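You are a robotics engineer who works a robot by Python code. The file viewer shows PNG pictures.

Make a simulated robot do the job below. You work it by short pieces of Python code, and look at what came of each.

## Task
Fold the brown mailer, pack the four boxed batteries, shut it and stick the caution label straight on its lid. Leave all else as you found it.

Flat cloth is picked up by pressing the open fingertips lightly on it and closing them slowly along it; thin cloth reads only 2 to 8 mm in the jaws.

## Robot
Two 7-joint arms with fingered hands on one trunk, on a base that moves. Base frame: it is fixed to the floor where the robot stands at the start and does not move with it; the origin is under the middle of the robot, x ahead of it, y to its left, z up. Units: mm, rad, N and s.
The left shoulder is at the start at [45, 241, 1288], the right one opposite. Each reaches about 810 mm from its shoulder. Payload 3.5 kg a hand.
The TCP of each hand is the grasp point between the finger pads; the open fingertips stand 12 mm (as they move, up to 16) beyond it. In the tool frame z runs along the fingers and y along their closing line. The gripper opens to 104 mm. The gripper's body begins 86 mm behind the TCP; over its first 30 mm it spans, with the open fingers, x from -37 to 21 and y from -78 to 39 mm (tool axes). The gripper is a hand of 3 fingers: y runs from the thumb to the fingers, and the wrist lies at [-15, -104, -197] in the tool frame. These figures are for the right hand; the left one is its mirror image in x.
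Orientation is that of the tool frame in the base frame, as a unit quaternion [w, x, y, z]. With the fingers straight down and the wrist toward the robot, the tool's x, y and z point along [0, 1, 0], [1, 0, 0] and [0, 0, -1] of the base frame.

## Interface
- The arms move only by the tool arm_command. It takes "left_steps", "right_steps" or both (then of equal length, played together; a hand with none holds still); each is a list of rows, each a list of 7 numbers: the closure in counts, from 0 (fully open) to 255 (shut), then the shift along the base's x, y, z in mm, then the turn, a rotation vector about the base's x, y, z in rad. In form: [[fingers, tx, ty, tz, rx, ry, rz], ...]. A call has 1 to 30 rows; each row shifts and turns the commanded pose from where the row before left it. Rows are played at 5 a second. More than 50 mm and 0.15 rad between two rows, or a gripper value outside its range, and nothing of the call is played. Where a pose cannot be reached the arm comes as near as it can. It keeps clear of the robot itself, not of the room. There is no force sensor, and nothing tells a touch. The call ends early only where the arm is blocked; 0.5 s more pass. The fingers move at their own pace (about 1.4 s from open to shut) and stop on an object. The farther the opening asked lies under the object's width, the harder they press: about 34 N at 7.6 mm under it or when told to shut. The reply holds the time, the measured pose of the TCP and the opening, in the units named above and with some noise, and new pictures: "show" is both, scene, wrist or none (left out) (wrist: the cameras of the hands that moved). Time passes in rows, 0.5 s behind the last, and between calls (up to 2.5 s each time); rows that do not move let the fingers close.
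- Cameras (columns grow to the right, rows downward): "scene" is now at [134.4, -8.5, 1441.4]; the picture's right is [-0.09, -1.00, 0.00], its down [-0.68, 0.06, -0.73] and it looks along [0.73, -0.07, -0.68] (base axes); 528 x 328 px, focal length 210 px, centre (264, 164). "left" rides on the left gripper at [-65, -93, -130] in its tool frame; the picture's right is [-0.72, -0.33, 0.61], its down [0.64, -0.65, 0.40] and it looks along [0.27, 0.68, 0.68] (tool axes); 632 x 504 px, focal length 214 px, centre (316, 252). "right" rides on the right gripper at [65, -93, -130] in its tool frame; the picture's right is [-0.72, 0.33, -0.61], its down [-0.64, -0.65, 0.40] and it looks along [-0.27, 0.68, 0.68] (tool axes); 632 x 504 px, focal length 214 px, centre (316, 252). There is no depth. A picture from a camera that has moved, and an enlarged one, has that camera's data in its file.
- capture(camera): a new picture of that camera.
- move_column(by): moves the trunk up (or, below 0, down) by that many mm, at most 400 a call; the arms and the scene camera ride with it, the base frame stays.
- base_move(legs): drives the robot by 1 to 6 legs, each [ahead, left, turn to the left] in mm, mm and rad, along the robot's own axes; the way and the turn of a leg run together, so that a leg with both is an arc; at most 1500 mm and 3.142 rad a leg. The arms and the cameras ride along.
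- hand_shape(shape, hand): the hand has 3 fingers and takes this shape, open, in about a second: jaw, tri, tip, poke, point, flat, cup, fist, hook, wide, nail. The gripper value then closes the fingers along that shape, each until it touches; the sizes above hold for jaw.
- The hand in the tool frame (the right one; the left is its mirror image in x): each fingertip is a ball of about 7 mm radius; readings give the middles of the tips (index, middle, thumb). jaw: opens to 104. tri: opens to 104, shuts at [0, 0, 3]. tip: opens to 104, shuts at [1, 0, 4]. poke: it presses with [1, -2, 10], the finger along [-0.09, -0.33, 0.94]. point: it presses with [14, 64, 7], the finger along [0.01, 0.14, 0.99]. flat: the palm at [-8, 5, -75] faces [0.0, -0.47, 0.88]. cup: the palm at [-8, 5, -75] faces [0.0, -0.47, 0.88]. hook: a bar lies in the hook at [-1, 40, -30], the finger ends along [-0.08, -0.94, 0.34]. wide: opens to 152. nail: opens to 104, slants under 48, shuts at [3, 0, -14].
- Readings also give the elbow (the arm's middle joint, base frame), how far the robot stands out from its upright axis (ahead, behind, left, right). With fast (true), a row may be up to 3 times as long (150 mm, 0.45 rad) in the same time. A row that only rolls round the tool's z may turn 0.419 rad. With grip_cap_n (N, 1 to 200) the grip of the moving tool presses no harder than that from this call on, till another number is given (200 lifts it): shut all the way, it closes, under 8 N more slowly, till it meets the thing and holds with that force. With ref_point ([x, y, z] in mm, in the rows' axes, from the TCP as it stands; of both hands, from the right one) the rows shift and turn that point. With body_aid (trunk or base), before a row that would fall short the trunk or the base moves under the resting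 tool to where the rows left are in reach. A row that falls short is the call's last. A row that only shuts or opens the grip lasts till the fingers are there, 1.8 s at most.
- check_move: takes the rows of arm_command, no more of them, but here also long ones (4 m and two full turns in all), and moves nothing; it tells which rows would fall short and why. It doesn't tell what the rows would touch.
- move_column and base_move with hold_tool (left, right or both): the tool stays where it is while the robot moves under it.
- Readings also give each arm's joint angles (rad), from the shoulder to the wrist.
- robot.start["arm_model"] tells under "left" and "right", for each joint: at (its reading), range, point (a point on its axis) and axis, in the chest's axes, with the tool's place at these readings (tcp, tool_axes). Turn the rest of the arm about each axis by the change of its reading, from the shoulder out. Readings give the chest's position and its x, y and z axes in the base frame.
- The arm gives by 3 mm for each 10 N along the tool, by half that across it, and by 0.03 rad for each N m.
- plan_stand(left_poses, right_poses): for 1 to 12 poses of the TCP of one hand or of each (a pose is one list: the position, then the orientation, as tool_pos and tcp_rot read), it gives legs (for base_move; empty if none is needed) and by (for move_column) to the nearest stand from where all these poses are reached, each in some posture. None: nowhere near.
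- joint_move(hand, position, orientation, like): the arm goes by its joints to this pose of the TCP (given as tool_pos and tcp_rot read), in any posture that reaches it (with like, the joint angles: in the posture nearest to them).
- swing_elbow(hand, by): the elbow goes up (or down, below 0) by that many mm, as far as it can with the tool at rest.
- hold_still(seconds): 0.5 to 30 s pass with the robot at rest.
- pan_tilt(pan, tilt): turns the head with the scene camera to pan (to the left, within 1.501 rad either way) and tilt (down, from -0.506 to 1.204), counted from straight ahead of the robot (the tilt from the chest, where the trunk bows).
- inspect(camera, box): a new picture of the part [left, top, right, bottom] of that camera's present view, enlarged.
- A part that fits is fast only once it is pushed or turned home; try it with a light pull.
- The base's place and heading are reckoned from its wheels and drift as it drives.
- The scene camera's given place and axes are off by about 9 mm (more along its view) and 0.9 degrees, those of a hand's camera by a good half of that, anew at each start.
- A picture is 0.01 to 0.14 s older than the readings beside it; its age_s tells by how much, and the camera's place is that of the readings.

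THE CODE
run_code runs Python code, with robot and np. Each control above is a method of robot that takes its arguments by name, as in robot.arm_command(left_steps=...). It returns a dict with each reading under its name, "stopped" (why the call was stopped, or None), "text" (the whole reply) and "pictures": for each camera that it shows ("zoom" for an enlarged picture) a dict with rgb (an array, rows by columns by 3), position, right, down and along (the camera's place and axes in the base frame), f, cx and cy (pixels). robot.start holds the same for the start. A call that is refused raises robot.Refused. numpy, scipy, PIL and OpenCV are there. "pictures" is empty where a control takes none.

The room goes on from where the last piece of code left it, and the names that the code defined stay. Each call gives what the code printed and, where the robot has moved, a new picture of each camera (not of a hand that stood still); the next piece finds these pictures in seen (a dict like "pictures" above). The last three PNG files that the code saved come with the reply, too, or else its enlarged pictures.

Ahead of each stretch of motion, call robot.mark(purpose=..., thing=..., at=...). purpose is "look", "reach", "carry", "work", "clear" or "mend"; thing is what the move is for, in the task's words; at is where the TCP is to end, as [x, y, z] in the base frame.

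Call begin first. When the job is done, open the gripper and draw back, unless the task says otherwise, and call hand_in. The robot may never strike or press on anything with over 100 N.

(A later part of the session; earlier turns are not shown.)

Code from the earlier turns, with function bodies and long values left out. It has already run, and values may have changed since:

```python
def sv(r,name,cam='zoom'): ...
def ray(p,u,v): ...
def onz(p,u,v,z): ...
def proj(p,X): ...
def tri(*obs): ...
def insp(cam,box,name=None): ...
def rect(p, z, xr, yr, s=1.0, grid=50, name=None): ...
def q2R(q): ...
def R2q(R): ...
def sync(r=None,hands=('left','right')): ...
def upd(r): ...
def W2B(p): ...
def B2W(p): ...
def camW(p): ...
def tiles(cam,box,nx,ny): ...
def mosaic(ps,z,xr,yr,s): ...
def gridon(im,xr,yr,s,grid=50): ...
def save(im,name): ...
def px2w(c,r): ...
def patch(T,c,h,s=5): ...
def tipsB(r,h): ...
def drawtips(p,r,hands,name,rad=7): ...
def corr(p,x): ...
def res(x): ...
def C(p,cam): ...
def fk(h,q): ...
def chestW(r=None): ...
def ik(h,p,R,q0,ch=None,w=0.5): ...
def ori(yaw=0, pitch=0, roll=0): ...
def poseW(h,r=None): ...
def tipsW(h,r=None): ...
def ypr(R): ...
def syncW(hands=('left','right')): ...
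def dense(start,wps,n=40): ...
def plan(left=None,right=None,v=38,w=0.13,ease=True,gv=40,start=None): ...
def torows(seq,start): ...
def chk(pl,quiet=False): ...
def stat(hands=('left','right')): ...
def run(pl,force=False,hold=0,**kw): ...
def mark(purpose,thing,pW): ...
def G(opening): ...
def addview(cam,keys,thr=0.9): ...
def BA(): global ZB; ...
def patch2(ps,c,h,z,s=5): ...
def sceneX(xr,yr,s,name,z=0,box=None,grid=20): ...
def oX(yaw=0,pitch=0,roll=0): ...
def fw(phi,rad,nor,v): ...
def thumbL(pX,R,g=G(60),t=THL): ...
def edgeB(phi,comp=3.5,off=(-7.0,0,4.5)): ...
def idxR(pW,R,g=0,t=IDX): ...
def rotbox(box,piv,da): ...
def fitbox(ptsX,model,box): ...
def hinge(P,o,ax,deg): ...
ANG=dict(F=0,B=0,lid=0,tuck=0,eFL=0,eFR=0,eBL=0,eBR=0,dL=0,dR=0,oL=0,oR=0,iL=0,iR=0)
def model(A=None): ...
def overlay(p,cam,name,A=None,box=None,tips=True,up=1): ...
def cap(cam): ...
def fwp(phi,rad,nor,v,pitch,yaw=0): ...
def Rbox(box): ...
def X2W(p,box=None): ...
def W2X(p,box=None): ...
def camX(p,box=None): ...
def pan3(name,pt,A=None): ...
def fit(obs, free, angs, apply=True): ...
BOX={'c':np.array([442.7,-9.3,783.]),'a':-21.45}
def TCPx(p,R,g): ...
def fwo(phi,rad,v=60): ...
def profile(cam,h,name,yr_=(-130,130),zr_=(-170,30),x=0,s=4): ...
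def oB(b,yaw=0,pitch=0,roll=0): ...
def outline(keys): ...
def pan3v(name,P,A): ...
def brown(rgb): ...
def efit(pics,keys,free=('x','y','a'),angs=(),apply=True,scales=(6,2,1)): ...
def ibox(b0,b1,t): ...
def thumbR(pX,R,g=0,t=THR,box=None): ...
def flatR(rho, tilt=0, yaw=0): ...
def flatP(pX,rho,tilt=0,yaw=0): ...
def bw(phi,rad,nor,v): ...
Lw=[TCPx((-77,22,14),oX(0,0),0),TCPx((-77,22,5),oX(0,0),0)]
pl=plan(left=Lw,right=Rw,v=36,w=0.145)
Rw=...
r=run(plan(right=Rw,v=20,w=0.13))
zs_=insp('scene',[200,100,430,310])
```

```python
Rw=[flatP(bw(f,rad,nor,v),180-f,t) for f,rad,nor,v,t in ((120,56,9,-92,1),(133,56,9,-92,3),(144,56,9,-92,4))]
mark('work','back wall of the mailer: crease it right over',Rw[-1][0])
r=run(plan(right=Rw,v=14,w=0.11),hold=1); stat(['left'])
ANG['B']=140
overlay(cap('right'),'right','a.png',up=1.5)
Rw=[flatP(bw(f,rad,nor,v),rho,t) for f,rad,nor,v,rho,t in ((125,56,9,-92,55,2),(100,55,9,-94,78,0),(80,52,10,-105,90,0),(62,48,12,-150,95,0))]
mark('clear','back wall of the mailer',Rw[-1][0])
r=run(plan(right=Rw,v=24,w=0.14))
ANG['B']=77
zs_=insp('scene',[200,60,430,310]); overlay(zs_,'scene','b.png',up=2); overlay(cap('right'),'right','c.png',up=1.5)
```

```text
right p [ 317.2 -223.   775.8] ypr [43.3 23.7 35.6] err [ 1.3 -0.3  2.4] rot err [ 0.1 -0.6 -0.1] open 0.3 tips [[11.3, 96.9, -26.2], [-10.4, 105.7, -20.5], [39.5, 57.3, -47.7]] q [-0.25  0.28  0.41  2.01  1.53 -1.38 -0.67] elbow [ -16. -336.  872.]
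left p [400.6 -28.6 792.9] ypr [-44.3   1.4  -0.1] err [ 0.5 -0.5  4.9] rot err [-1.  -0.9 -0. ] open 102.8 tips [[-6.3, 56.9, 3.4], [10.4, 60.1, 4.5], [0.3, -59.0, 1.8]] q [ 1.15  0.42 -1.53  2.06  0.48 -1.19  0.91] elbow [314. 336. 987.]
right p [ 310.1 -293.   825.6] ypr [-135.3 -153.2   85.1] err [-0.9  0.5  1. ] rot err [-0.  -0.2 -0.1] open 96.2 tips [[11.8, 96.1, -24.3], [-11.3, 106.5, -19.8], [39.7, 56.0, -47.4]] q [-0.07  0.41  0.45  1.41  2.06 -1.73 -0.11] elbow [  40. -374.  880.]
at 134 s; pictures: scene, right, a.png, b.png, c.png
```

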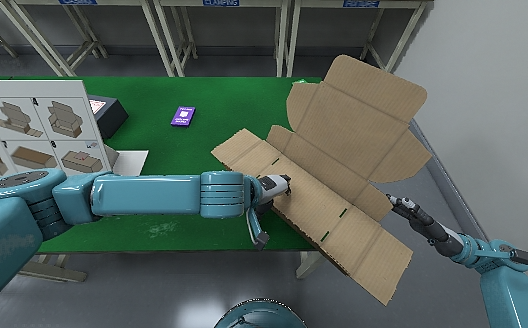

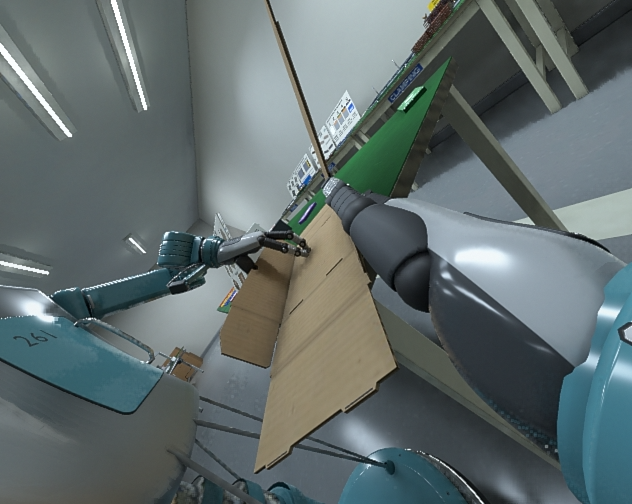

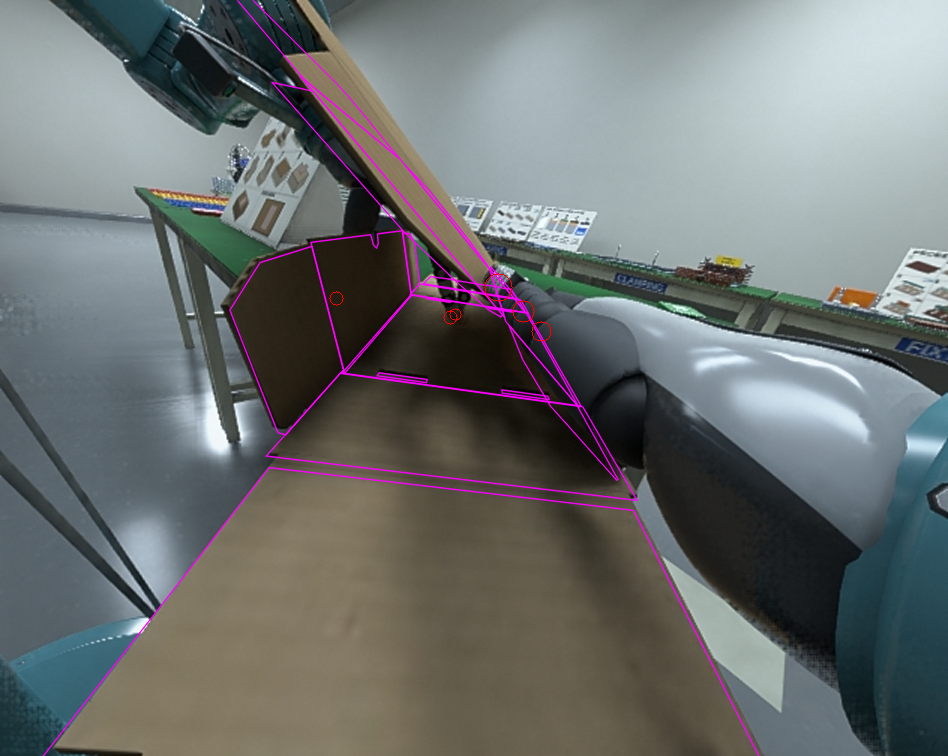

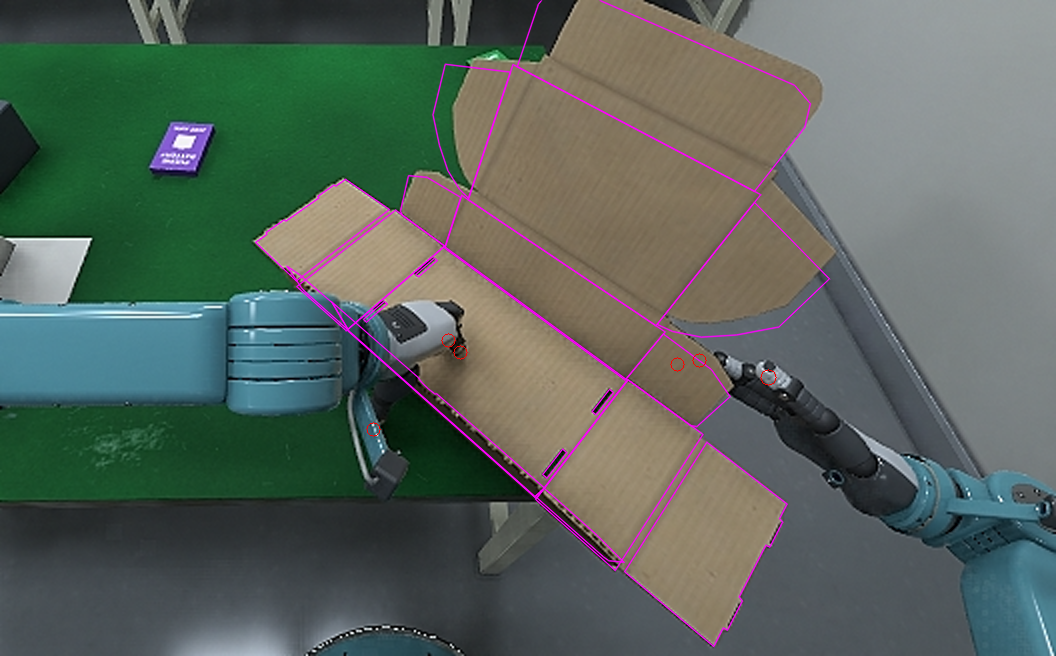

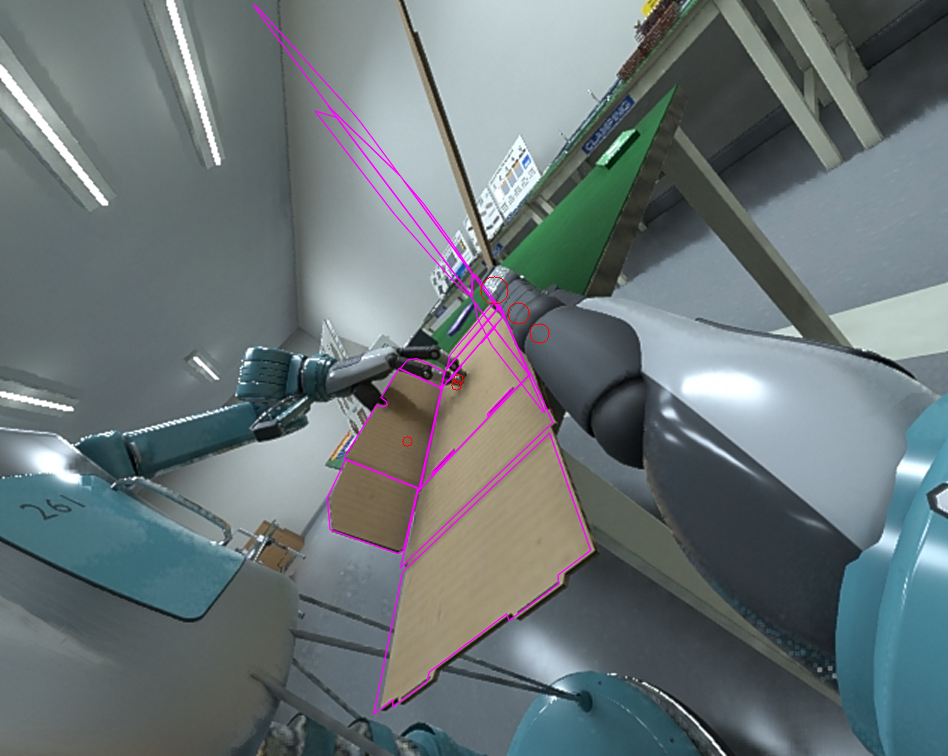

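```python
ANG.update(B=71,lid=-10)
zs_=insp('scene',[230,40,440,250])
efit([C(zs_,'scene')],['eBL','eBR','dL','dR','tuck'],free=(),angs=('B','lid','tuck')); overlay(zs_,'scene','a.png',up=2); overlay(cap('left'),'left','b.png',up=1.5)
print(W2X(tipsW('right')))
```

```text
inl 0.38 {'c': array([439.2, -98. , 783. ]), 'a': -44.0, 'rx': 0, 'ry': 0} {'B': 60.7, 'lid': 2.3, 'tuck': 1.4}
[[ 110.07  -156.703   48.84 ]
 [ 109.043 -145.364   25.767]
 [ 113.891 -203.013   76.423]]
at 134 s; pictures: a.png, b.png
```

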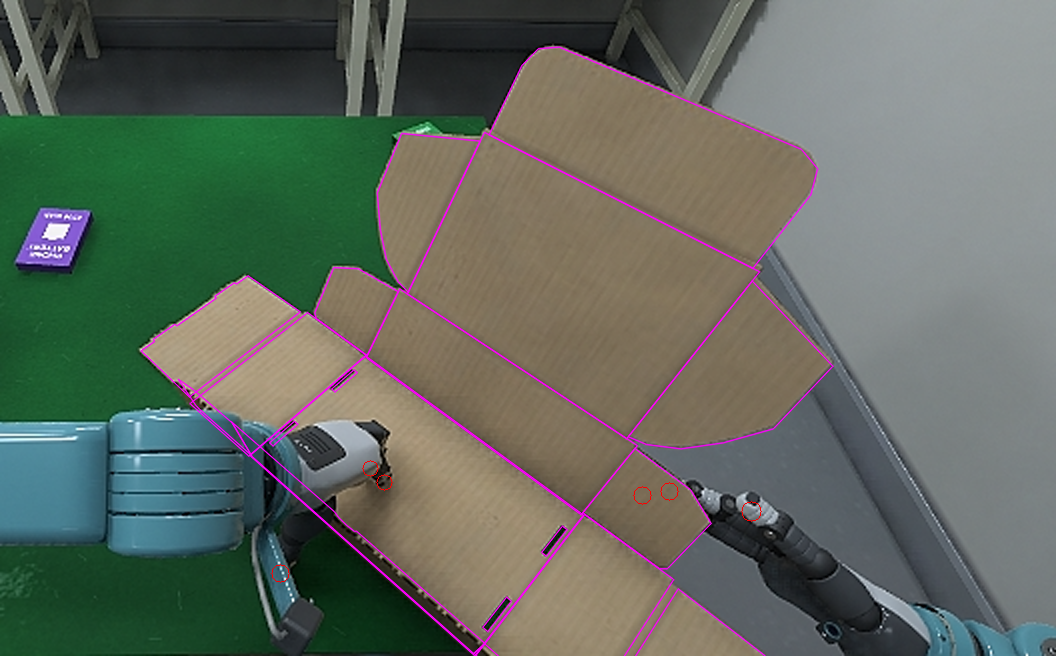

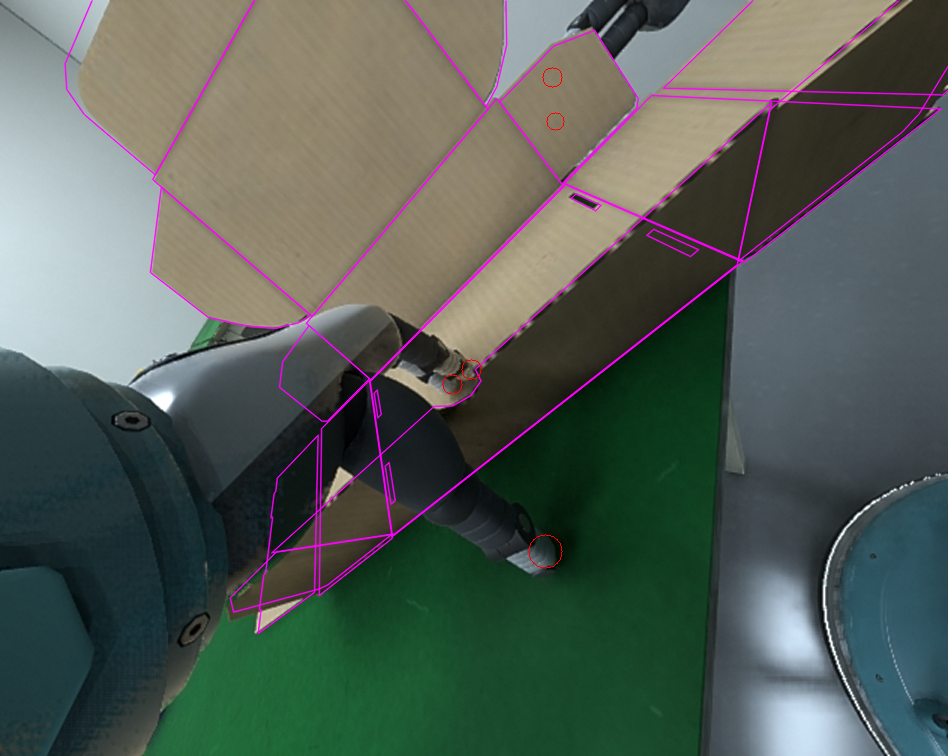

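```python
ANG.update(B=62,lid=0,tuck=0)
def earP(al,hu,sgn,rad=42,z=42,tilt=8): 
    a=np.radians(al); return flatP((hu+sgn*rad*np.sin(a),-118.5-rad*np.cos(a)-6,z),90,tilt)
Rw=[flatP((102,-168,42),92,5)]+[earP(a,83,-1,r_) for a,r_ in ((5,48),(35,47),(65,45),(95,42),(115,41),(130,40))]
mark('work','right back ear of the mailer: fold in',Rw[-1][0])
r=run(plan(right=Rw,v=17),hold=1)
ANG.update(eBR=135)
zs_=insp('scene',[260,130,400,260]); overlay(zs_,'scene','a.png',up=2); overlay(cap('left'),'left','b.png',up=1.5)
```

```text
right p [ 304.1 -215.7  835.4] ypr [-42.3 -60.5  82.3] err [-0.9 -0.3 -0.7] rot err [ 0.1 -0.4  0.2] open 0.0 tips [[12.2, 95.4, -24.3], [-11.1, 104.7, -19.3], [39.7, 56.0, -47.4]] q [-0.2   0.33  0.39  1.82  1.88 -1.52  0.05] elbow [   1. -351.  872.]
at 136 s; pictures: scene, right, a.png, b.png
```

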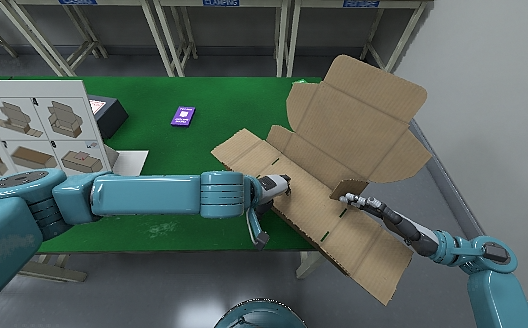

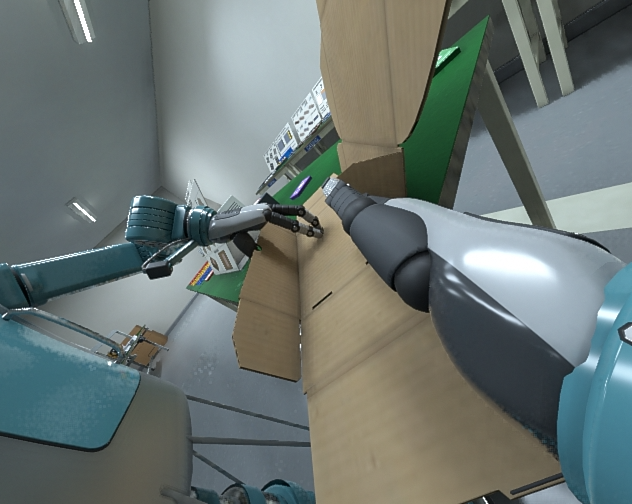

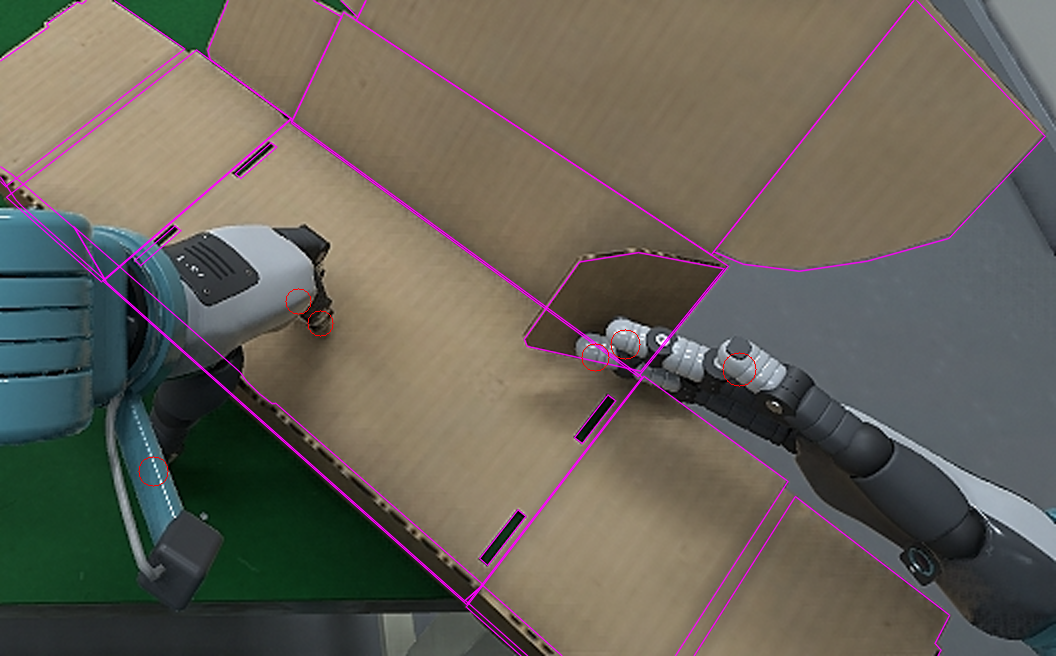

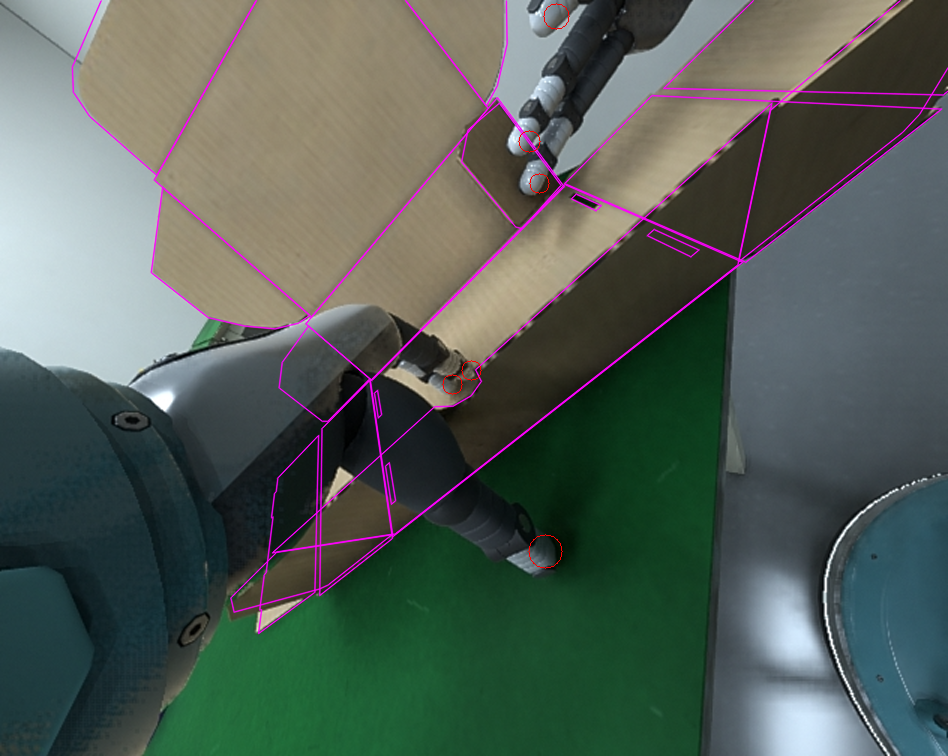

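```python
Rw=[flatP((42,-135,42),90,8),flatP((10,-185,42),90,8),flatP((-70,-216,42),90,8),flatP((-108,-205,42),90,8),flatP((-108,-172,42),90,8)]
mark('reach','right front ear of the mailer',Rw[-1][0])
pl=plan(right=Rw,v=36)
Rw2=[earP(a,-83,1,r_) for a,r_ in ((0,48),(35,47),(65,45),(95,42),(115,41),(131,40))]
pl2=plan(right=Rw2,v=19,start={'right':pl['right'][-1]})
if chk({'right':pl['right']+pl2['right']},True):
    r=run(pl)
    mark('work','right front ear of the mailer: fold in',Rw2[-1][0])
    r=run(pl2,hold=1)
ANG.update(eBR=74,eFR=138)
zs_=insp('scene',[260,150,400,290]); overlay(zs_,'scene','a.png',up=2); overlay(cap('right'),'right','b.png',up=1.5)
```

```text
right p [ 137.2 -157.1  835.3] ypr [-42.3 -60.5  82.3] err [-1.5 -0.4 -0.8] rot err [ 0.1 -0.4  0.2] open 0.0 tips [[12.2, 95.4, -24.3], [-10.8, 101.0, -13.8], [39.7, 56.0, -47.4]] q [-0.79  0.2   0.37  2.14  1.93 -1.42 -0.26] elbow [-147. -314.  960.]
right p [ 229.7 -142.1  835.8] ypr [-41.2 -59.3  82.2] err [-0.  -0.  -0.3] rot err [-0.1 -0.4  0.1] open 95.9 tips [[11.7, 96.1, -24.6], [-10.5, 108.3, -23.7], [39.7, 56.0, -47.4]] q [-0.51  0.28  0.25  2.08  1.85 -1.3  -0.04] elbow [ -82. -335.  906.]
at 141 s; pictures: scene, right, a.png, b.png
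```

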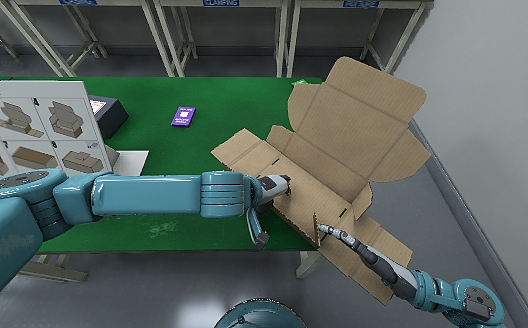

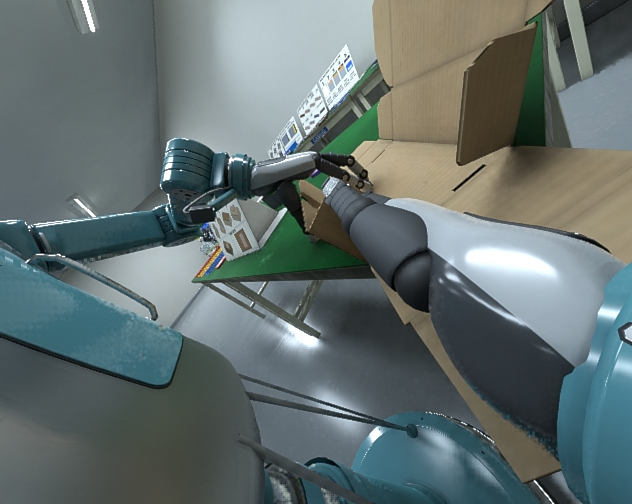

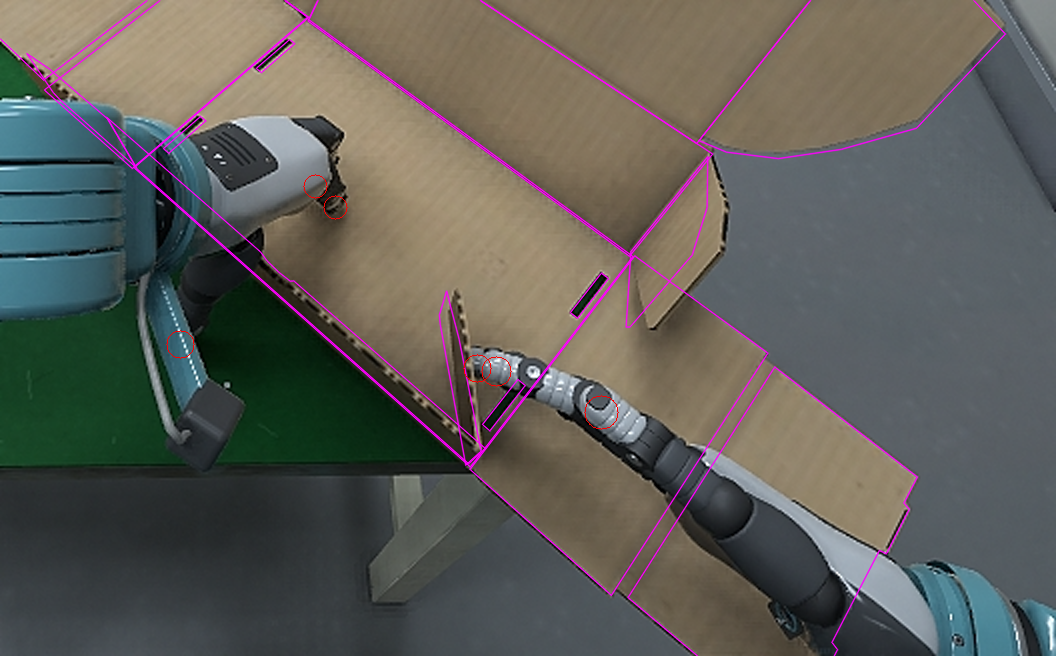

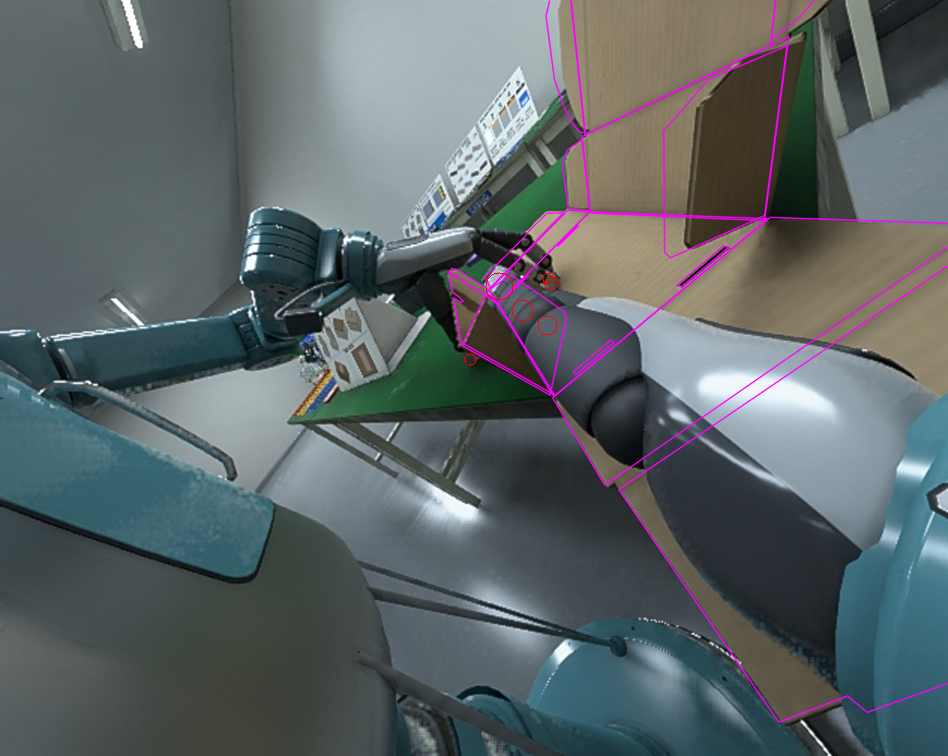

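```python
r=upd(robot.hold_still(seconds=15))
Rw=[flatP((-42,-135,42),90,8),flatP((-30,-185,42),90,8)]
mark('clear','right front ear of the mailer',Rw[-1][0])
r=run(plan(right=Rw,v=28))
ANG.update(eBR=62,eFR=75,B=60)
zs_=insp('scene',[260,150,400,290]); overlay(zs_,'scene','a.png',up=2); overlay(cap('right'),'right','b.png',up=1.5)
```

```text
right p [ 184.1 -219.9  834.7] ypr [-41.1 -59.3  82.2] err [-1.8  0.4 -1.4] rot err [-0.1 -0.4  0.2] open 95.9 tips [[11.7, 96.1, -24.6], [-11.4, 106.0, -19.4], [39.7, 56.0, -47.4]] q [-0.63  0.36  0.46  1.98  2.05 -1.47 -0.18] elbow [-105. -360.  937.]
at 161 s; pictures: scene, right, left, a.png, b.png
```

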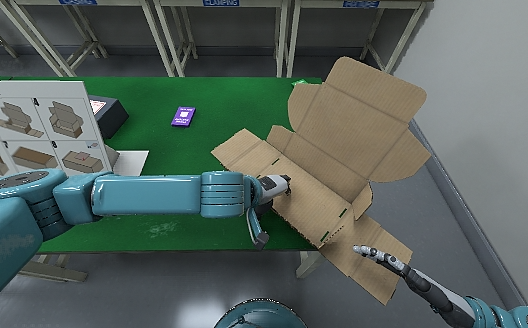

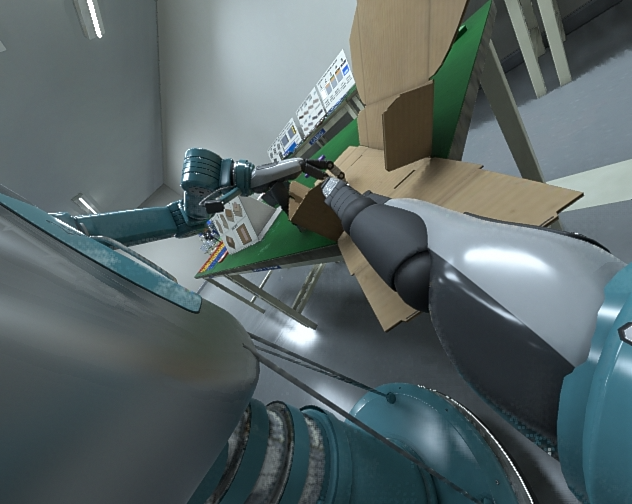

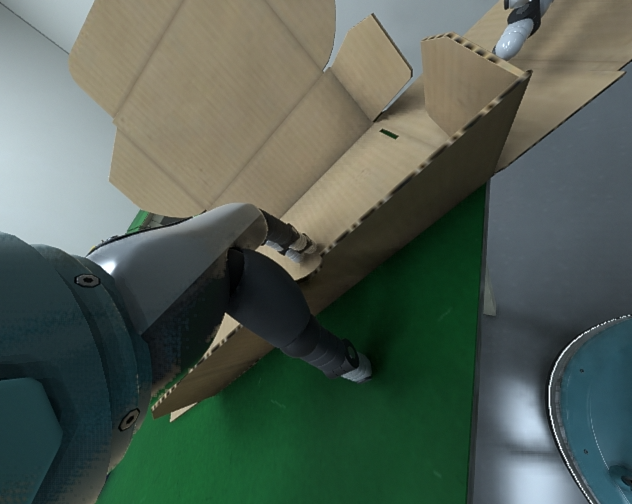

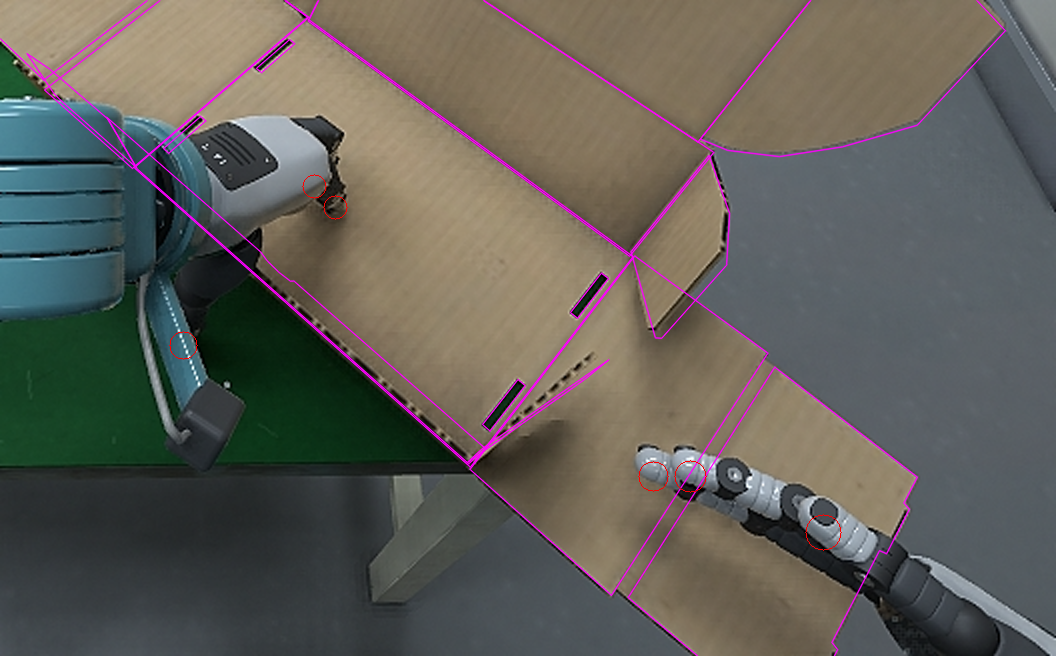

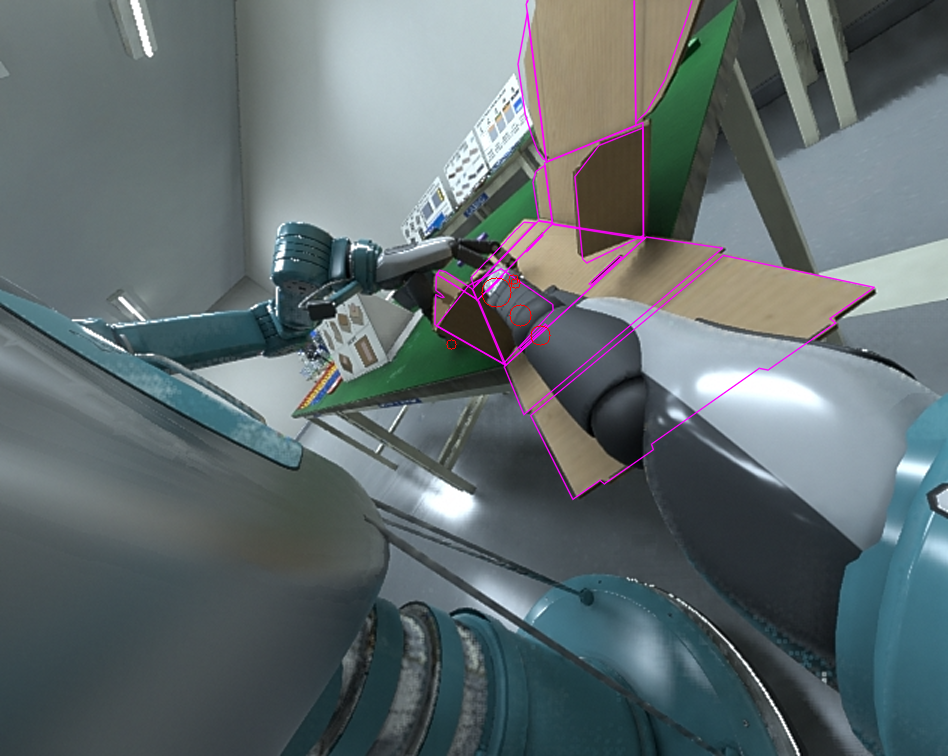

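```python
ANG.update(eBR=65,eFR=80,B=60,F=71)
Rw=[flatP((40,-195,42),100,6),flatP(bw(56,54,12,-178),122,3),flatP(bw(57,54,11,-120),122,0),flatP(bw(64,54,9,-95),116,0),flatP(bw(80,54,9,-92),100,0),flatP(bw(94,54,9,-92),87,0)]
Lw=[TCPx((-77,22,7),oX(0,0),0),TCPx((-76,23,13),oX(0,0),0),TCPx((-66,25,13),oX(0,0),0),TCPx((-57,26,12),oX(0,0),0),TCPx((-56.5,26,5),oX(0,0),0),TCPx((-56.5,26,5),oX(0,0),0)]
mark('work','front and back wall of the mailer: hold upright',Rw[-1][0])
r=run(plan(left=Lw,right=Rw,v=30))
ANG.update(B=92,F=90)
zs_=insp('scene',[230,130,400,290]); overlay(zs_,'scene','a.png',up=2); overlay(cap('right'),'right','b.png',up=1.5); overlay(cap('left'),'left','c.png',up=1.5)
```

```text
left p [417.  -39.9 793.1] ypr [-44.4   1.4  -0.1] err [0.4 0.1 5.1] rot err [-1.  -0.9 -0.4] open 90.9 tips [[-6.3, 56.9, 3.4], [10.9, 56.2, 4.3], [-1.9, -54.7, 0.9]] q [ 1.16  0.38 -1.51  1.97  0.51 -1.16  0.87] elbow [320. 323. 990.]
right p [ 329.7 -231.1  832.2] ypr [47.7 29.5 86.6] err [-1.3  1.2 -0.8] rot err [-0.2 -0.4  0.2] open 95.9 tips [[11.7, 96.1, -24.6], [-11.4, 106.0, -19.4], [39.7, 57.7, -46.3]] q [-0.11  0.46  0.26  1.62  2.07 -1.45 -0.17] elbow [  30. -382.  881.]
at 169 s; pictures: scene, right, left, a.png, b.png, c.png
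```

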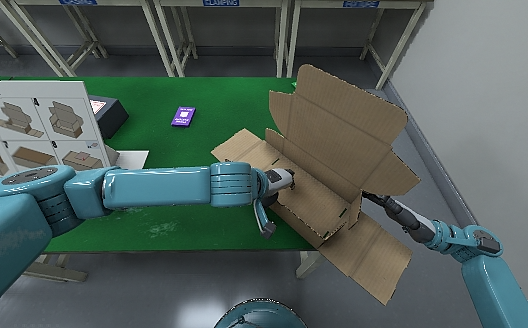

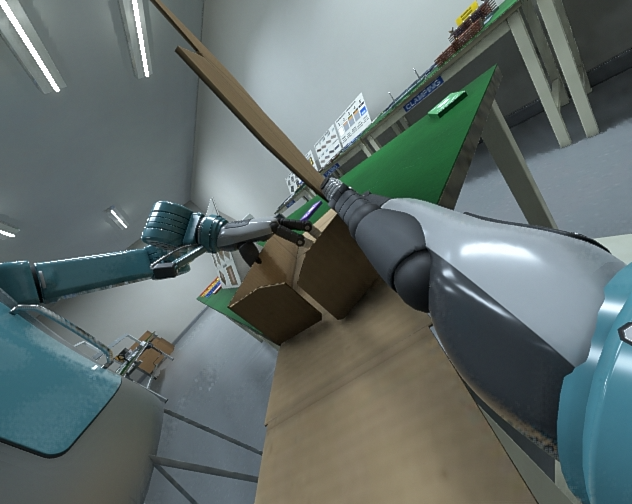

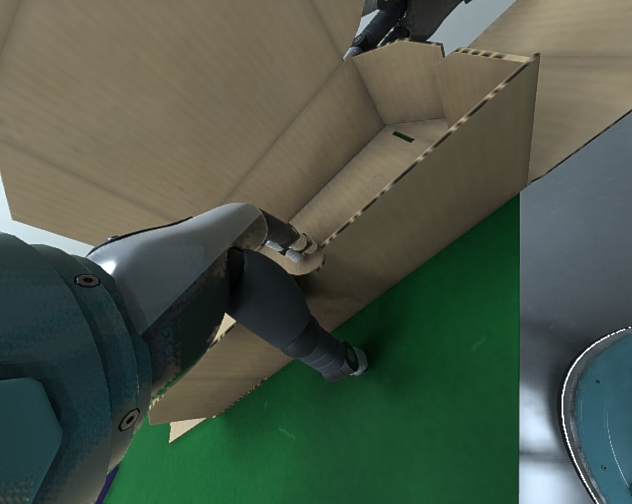

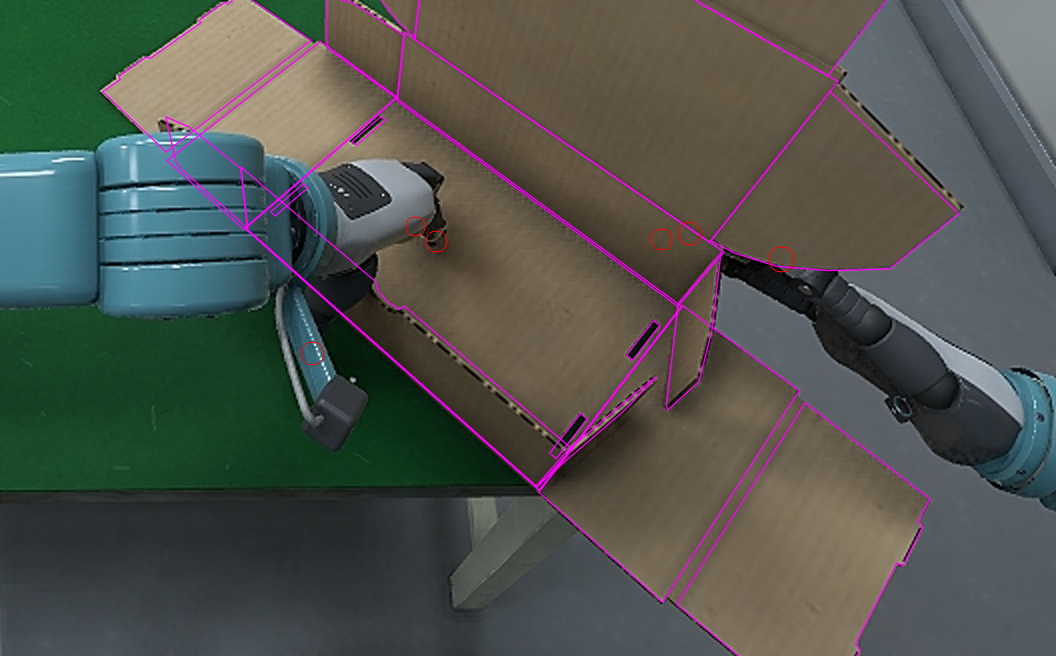

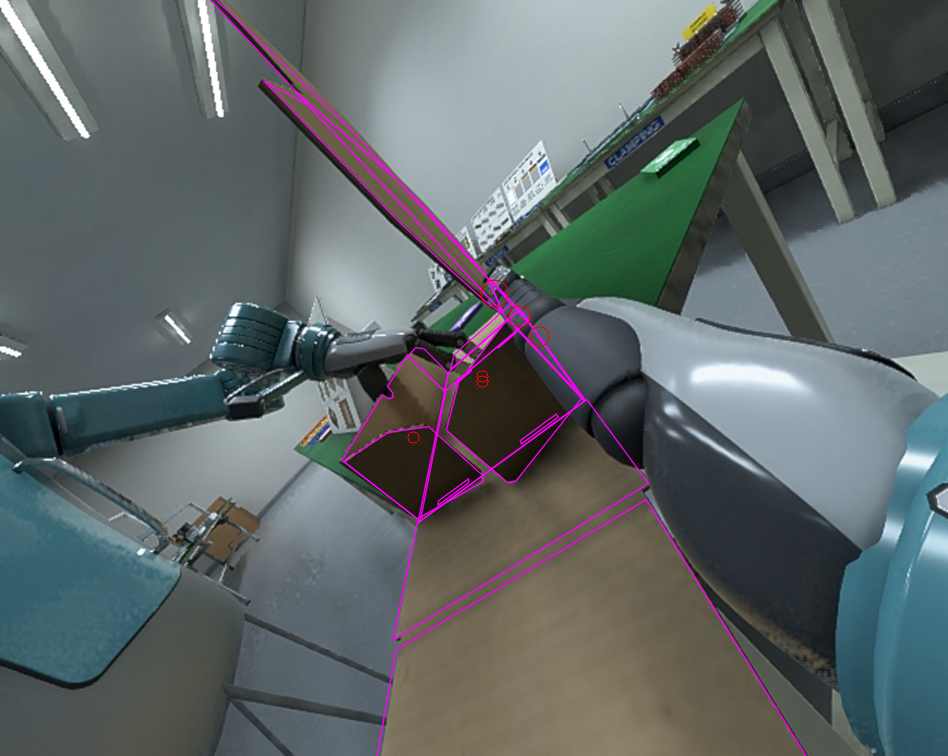

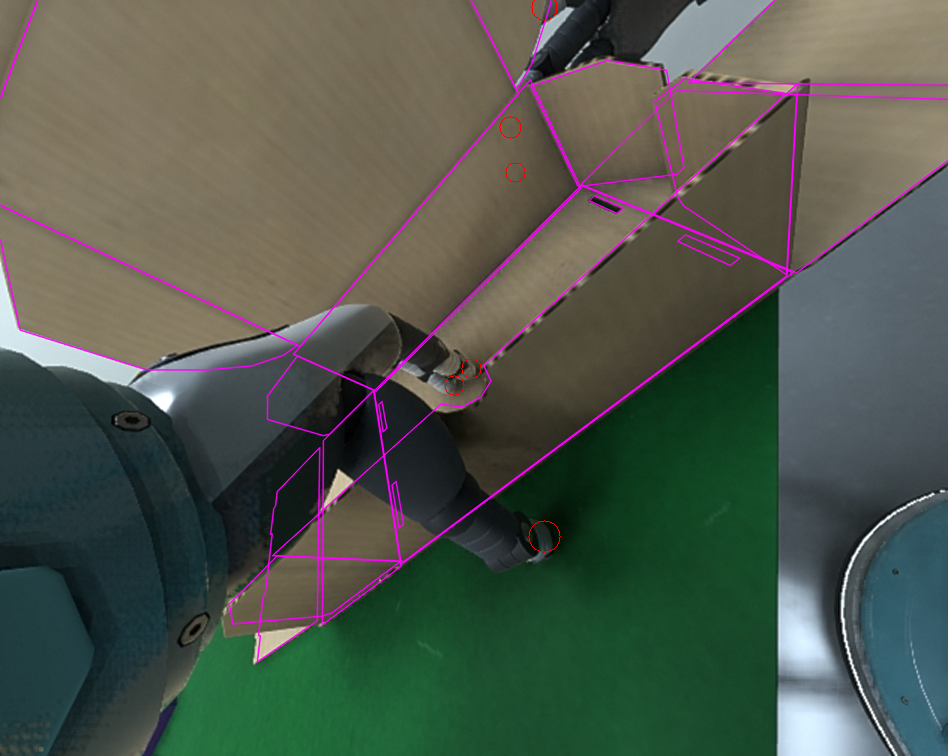

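```python
for i in range(4): r=upd(robot.hold_still(seconds=30))
Rw=[flatP(bw(80,54,11,-100),100,0),flatP(bw(66,54,14,-190),105,0)]
mark('clear','back wall of the mailer',Rw[-1][0])
r=run(plan(right=Rw,v=16))
ANG.update(B=78,F=88)
zs_=insp('scene',[230,40,440,250]); efit([C(zs_,'scene')],['eBL','dL','dR','tuck'],free=(),angs=('B',),scales=(15,6,2,1)); overlay(zs_,'scene','a.png',up=2); overlay(cap('right'),'right','b.png',up=1.5)
```

```text
right p [ 285.9 -323.5  841.8] ypr [-134.4 -152.3   75.4] err [ 0.1  1.4 -1.3] rot err [-0.2 -0.3 -0.1] open 95.9 tips [[11.8, 96.4, -24.5], [-11.4, 106.0, -19.4], [40.6, 56.6, -46.8]] q [-0.18  0.55  0.38  1.35  2.3  -1.71 -0.07] elbow [  17. -407.  904.]
inl 0.46 {'c': array([439.2, -98. , 783. ]), 'a': -44.0, 'rx': 0, 'ry': 0} {'B': 60.5}
at 299 s; pictures: scene, right, a.png, b.png
```

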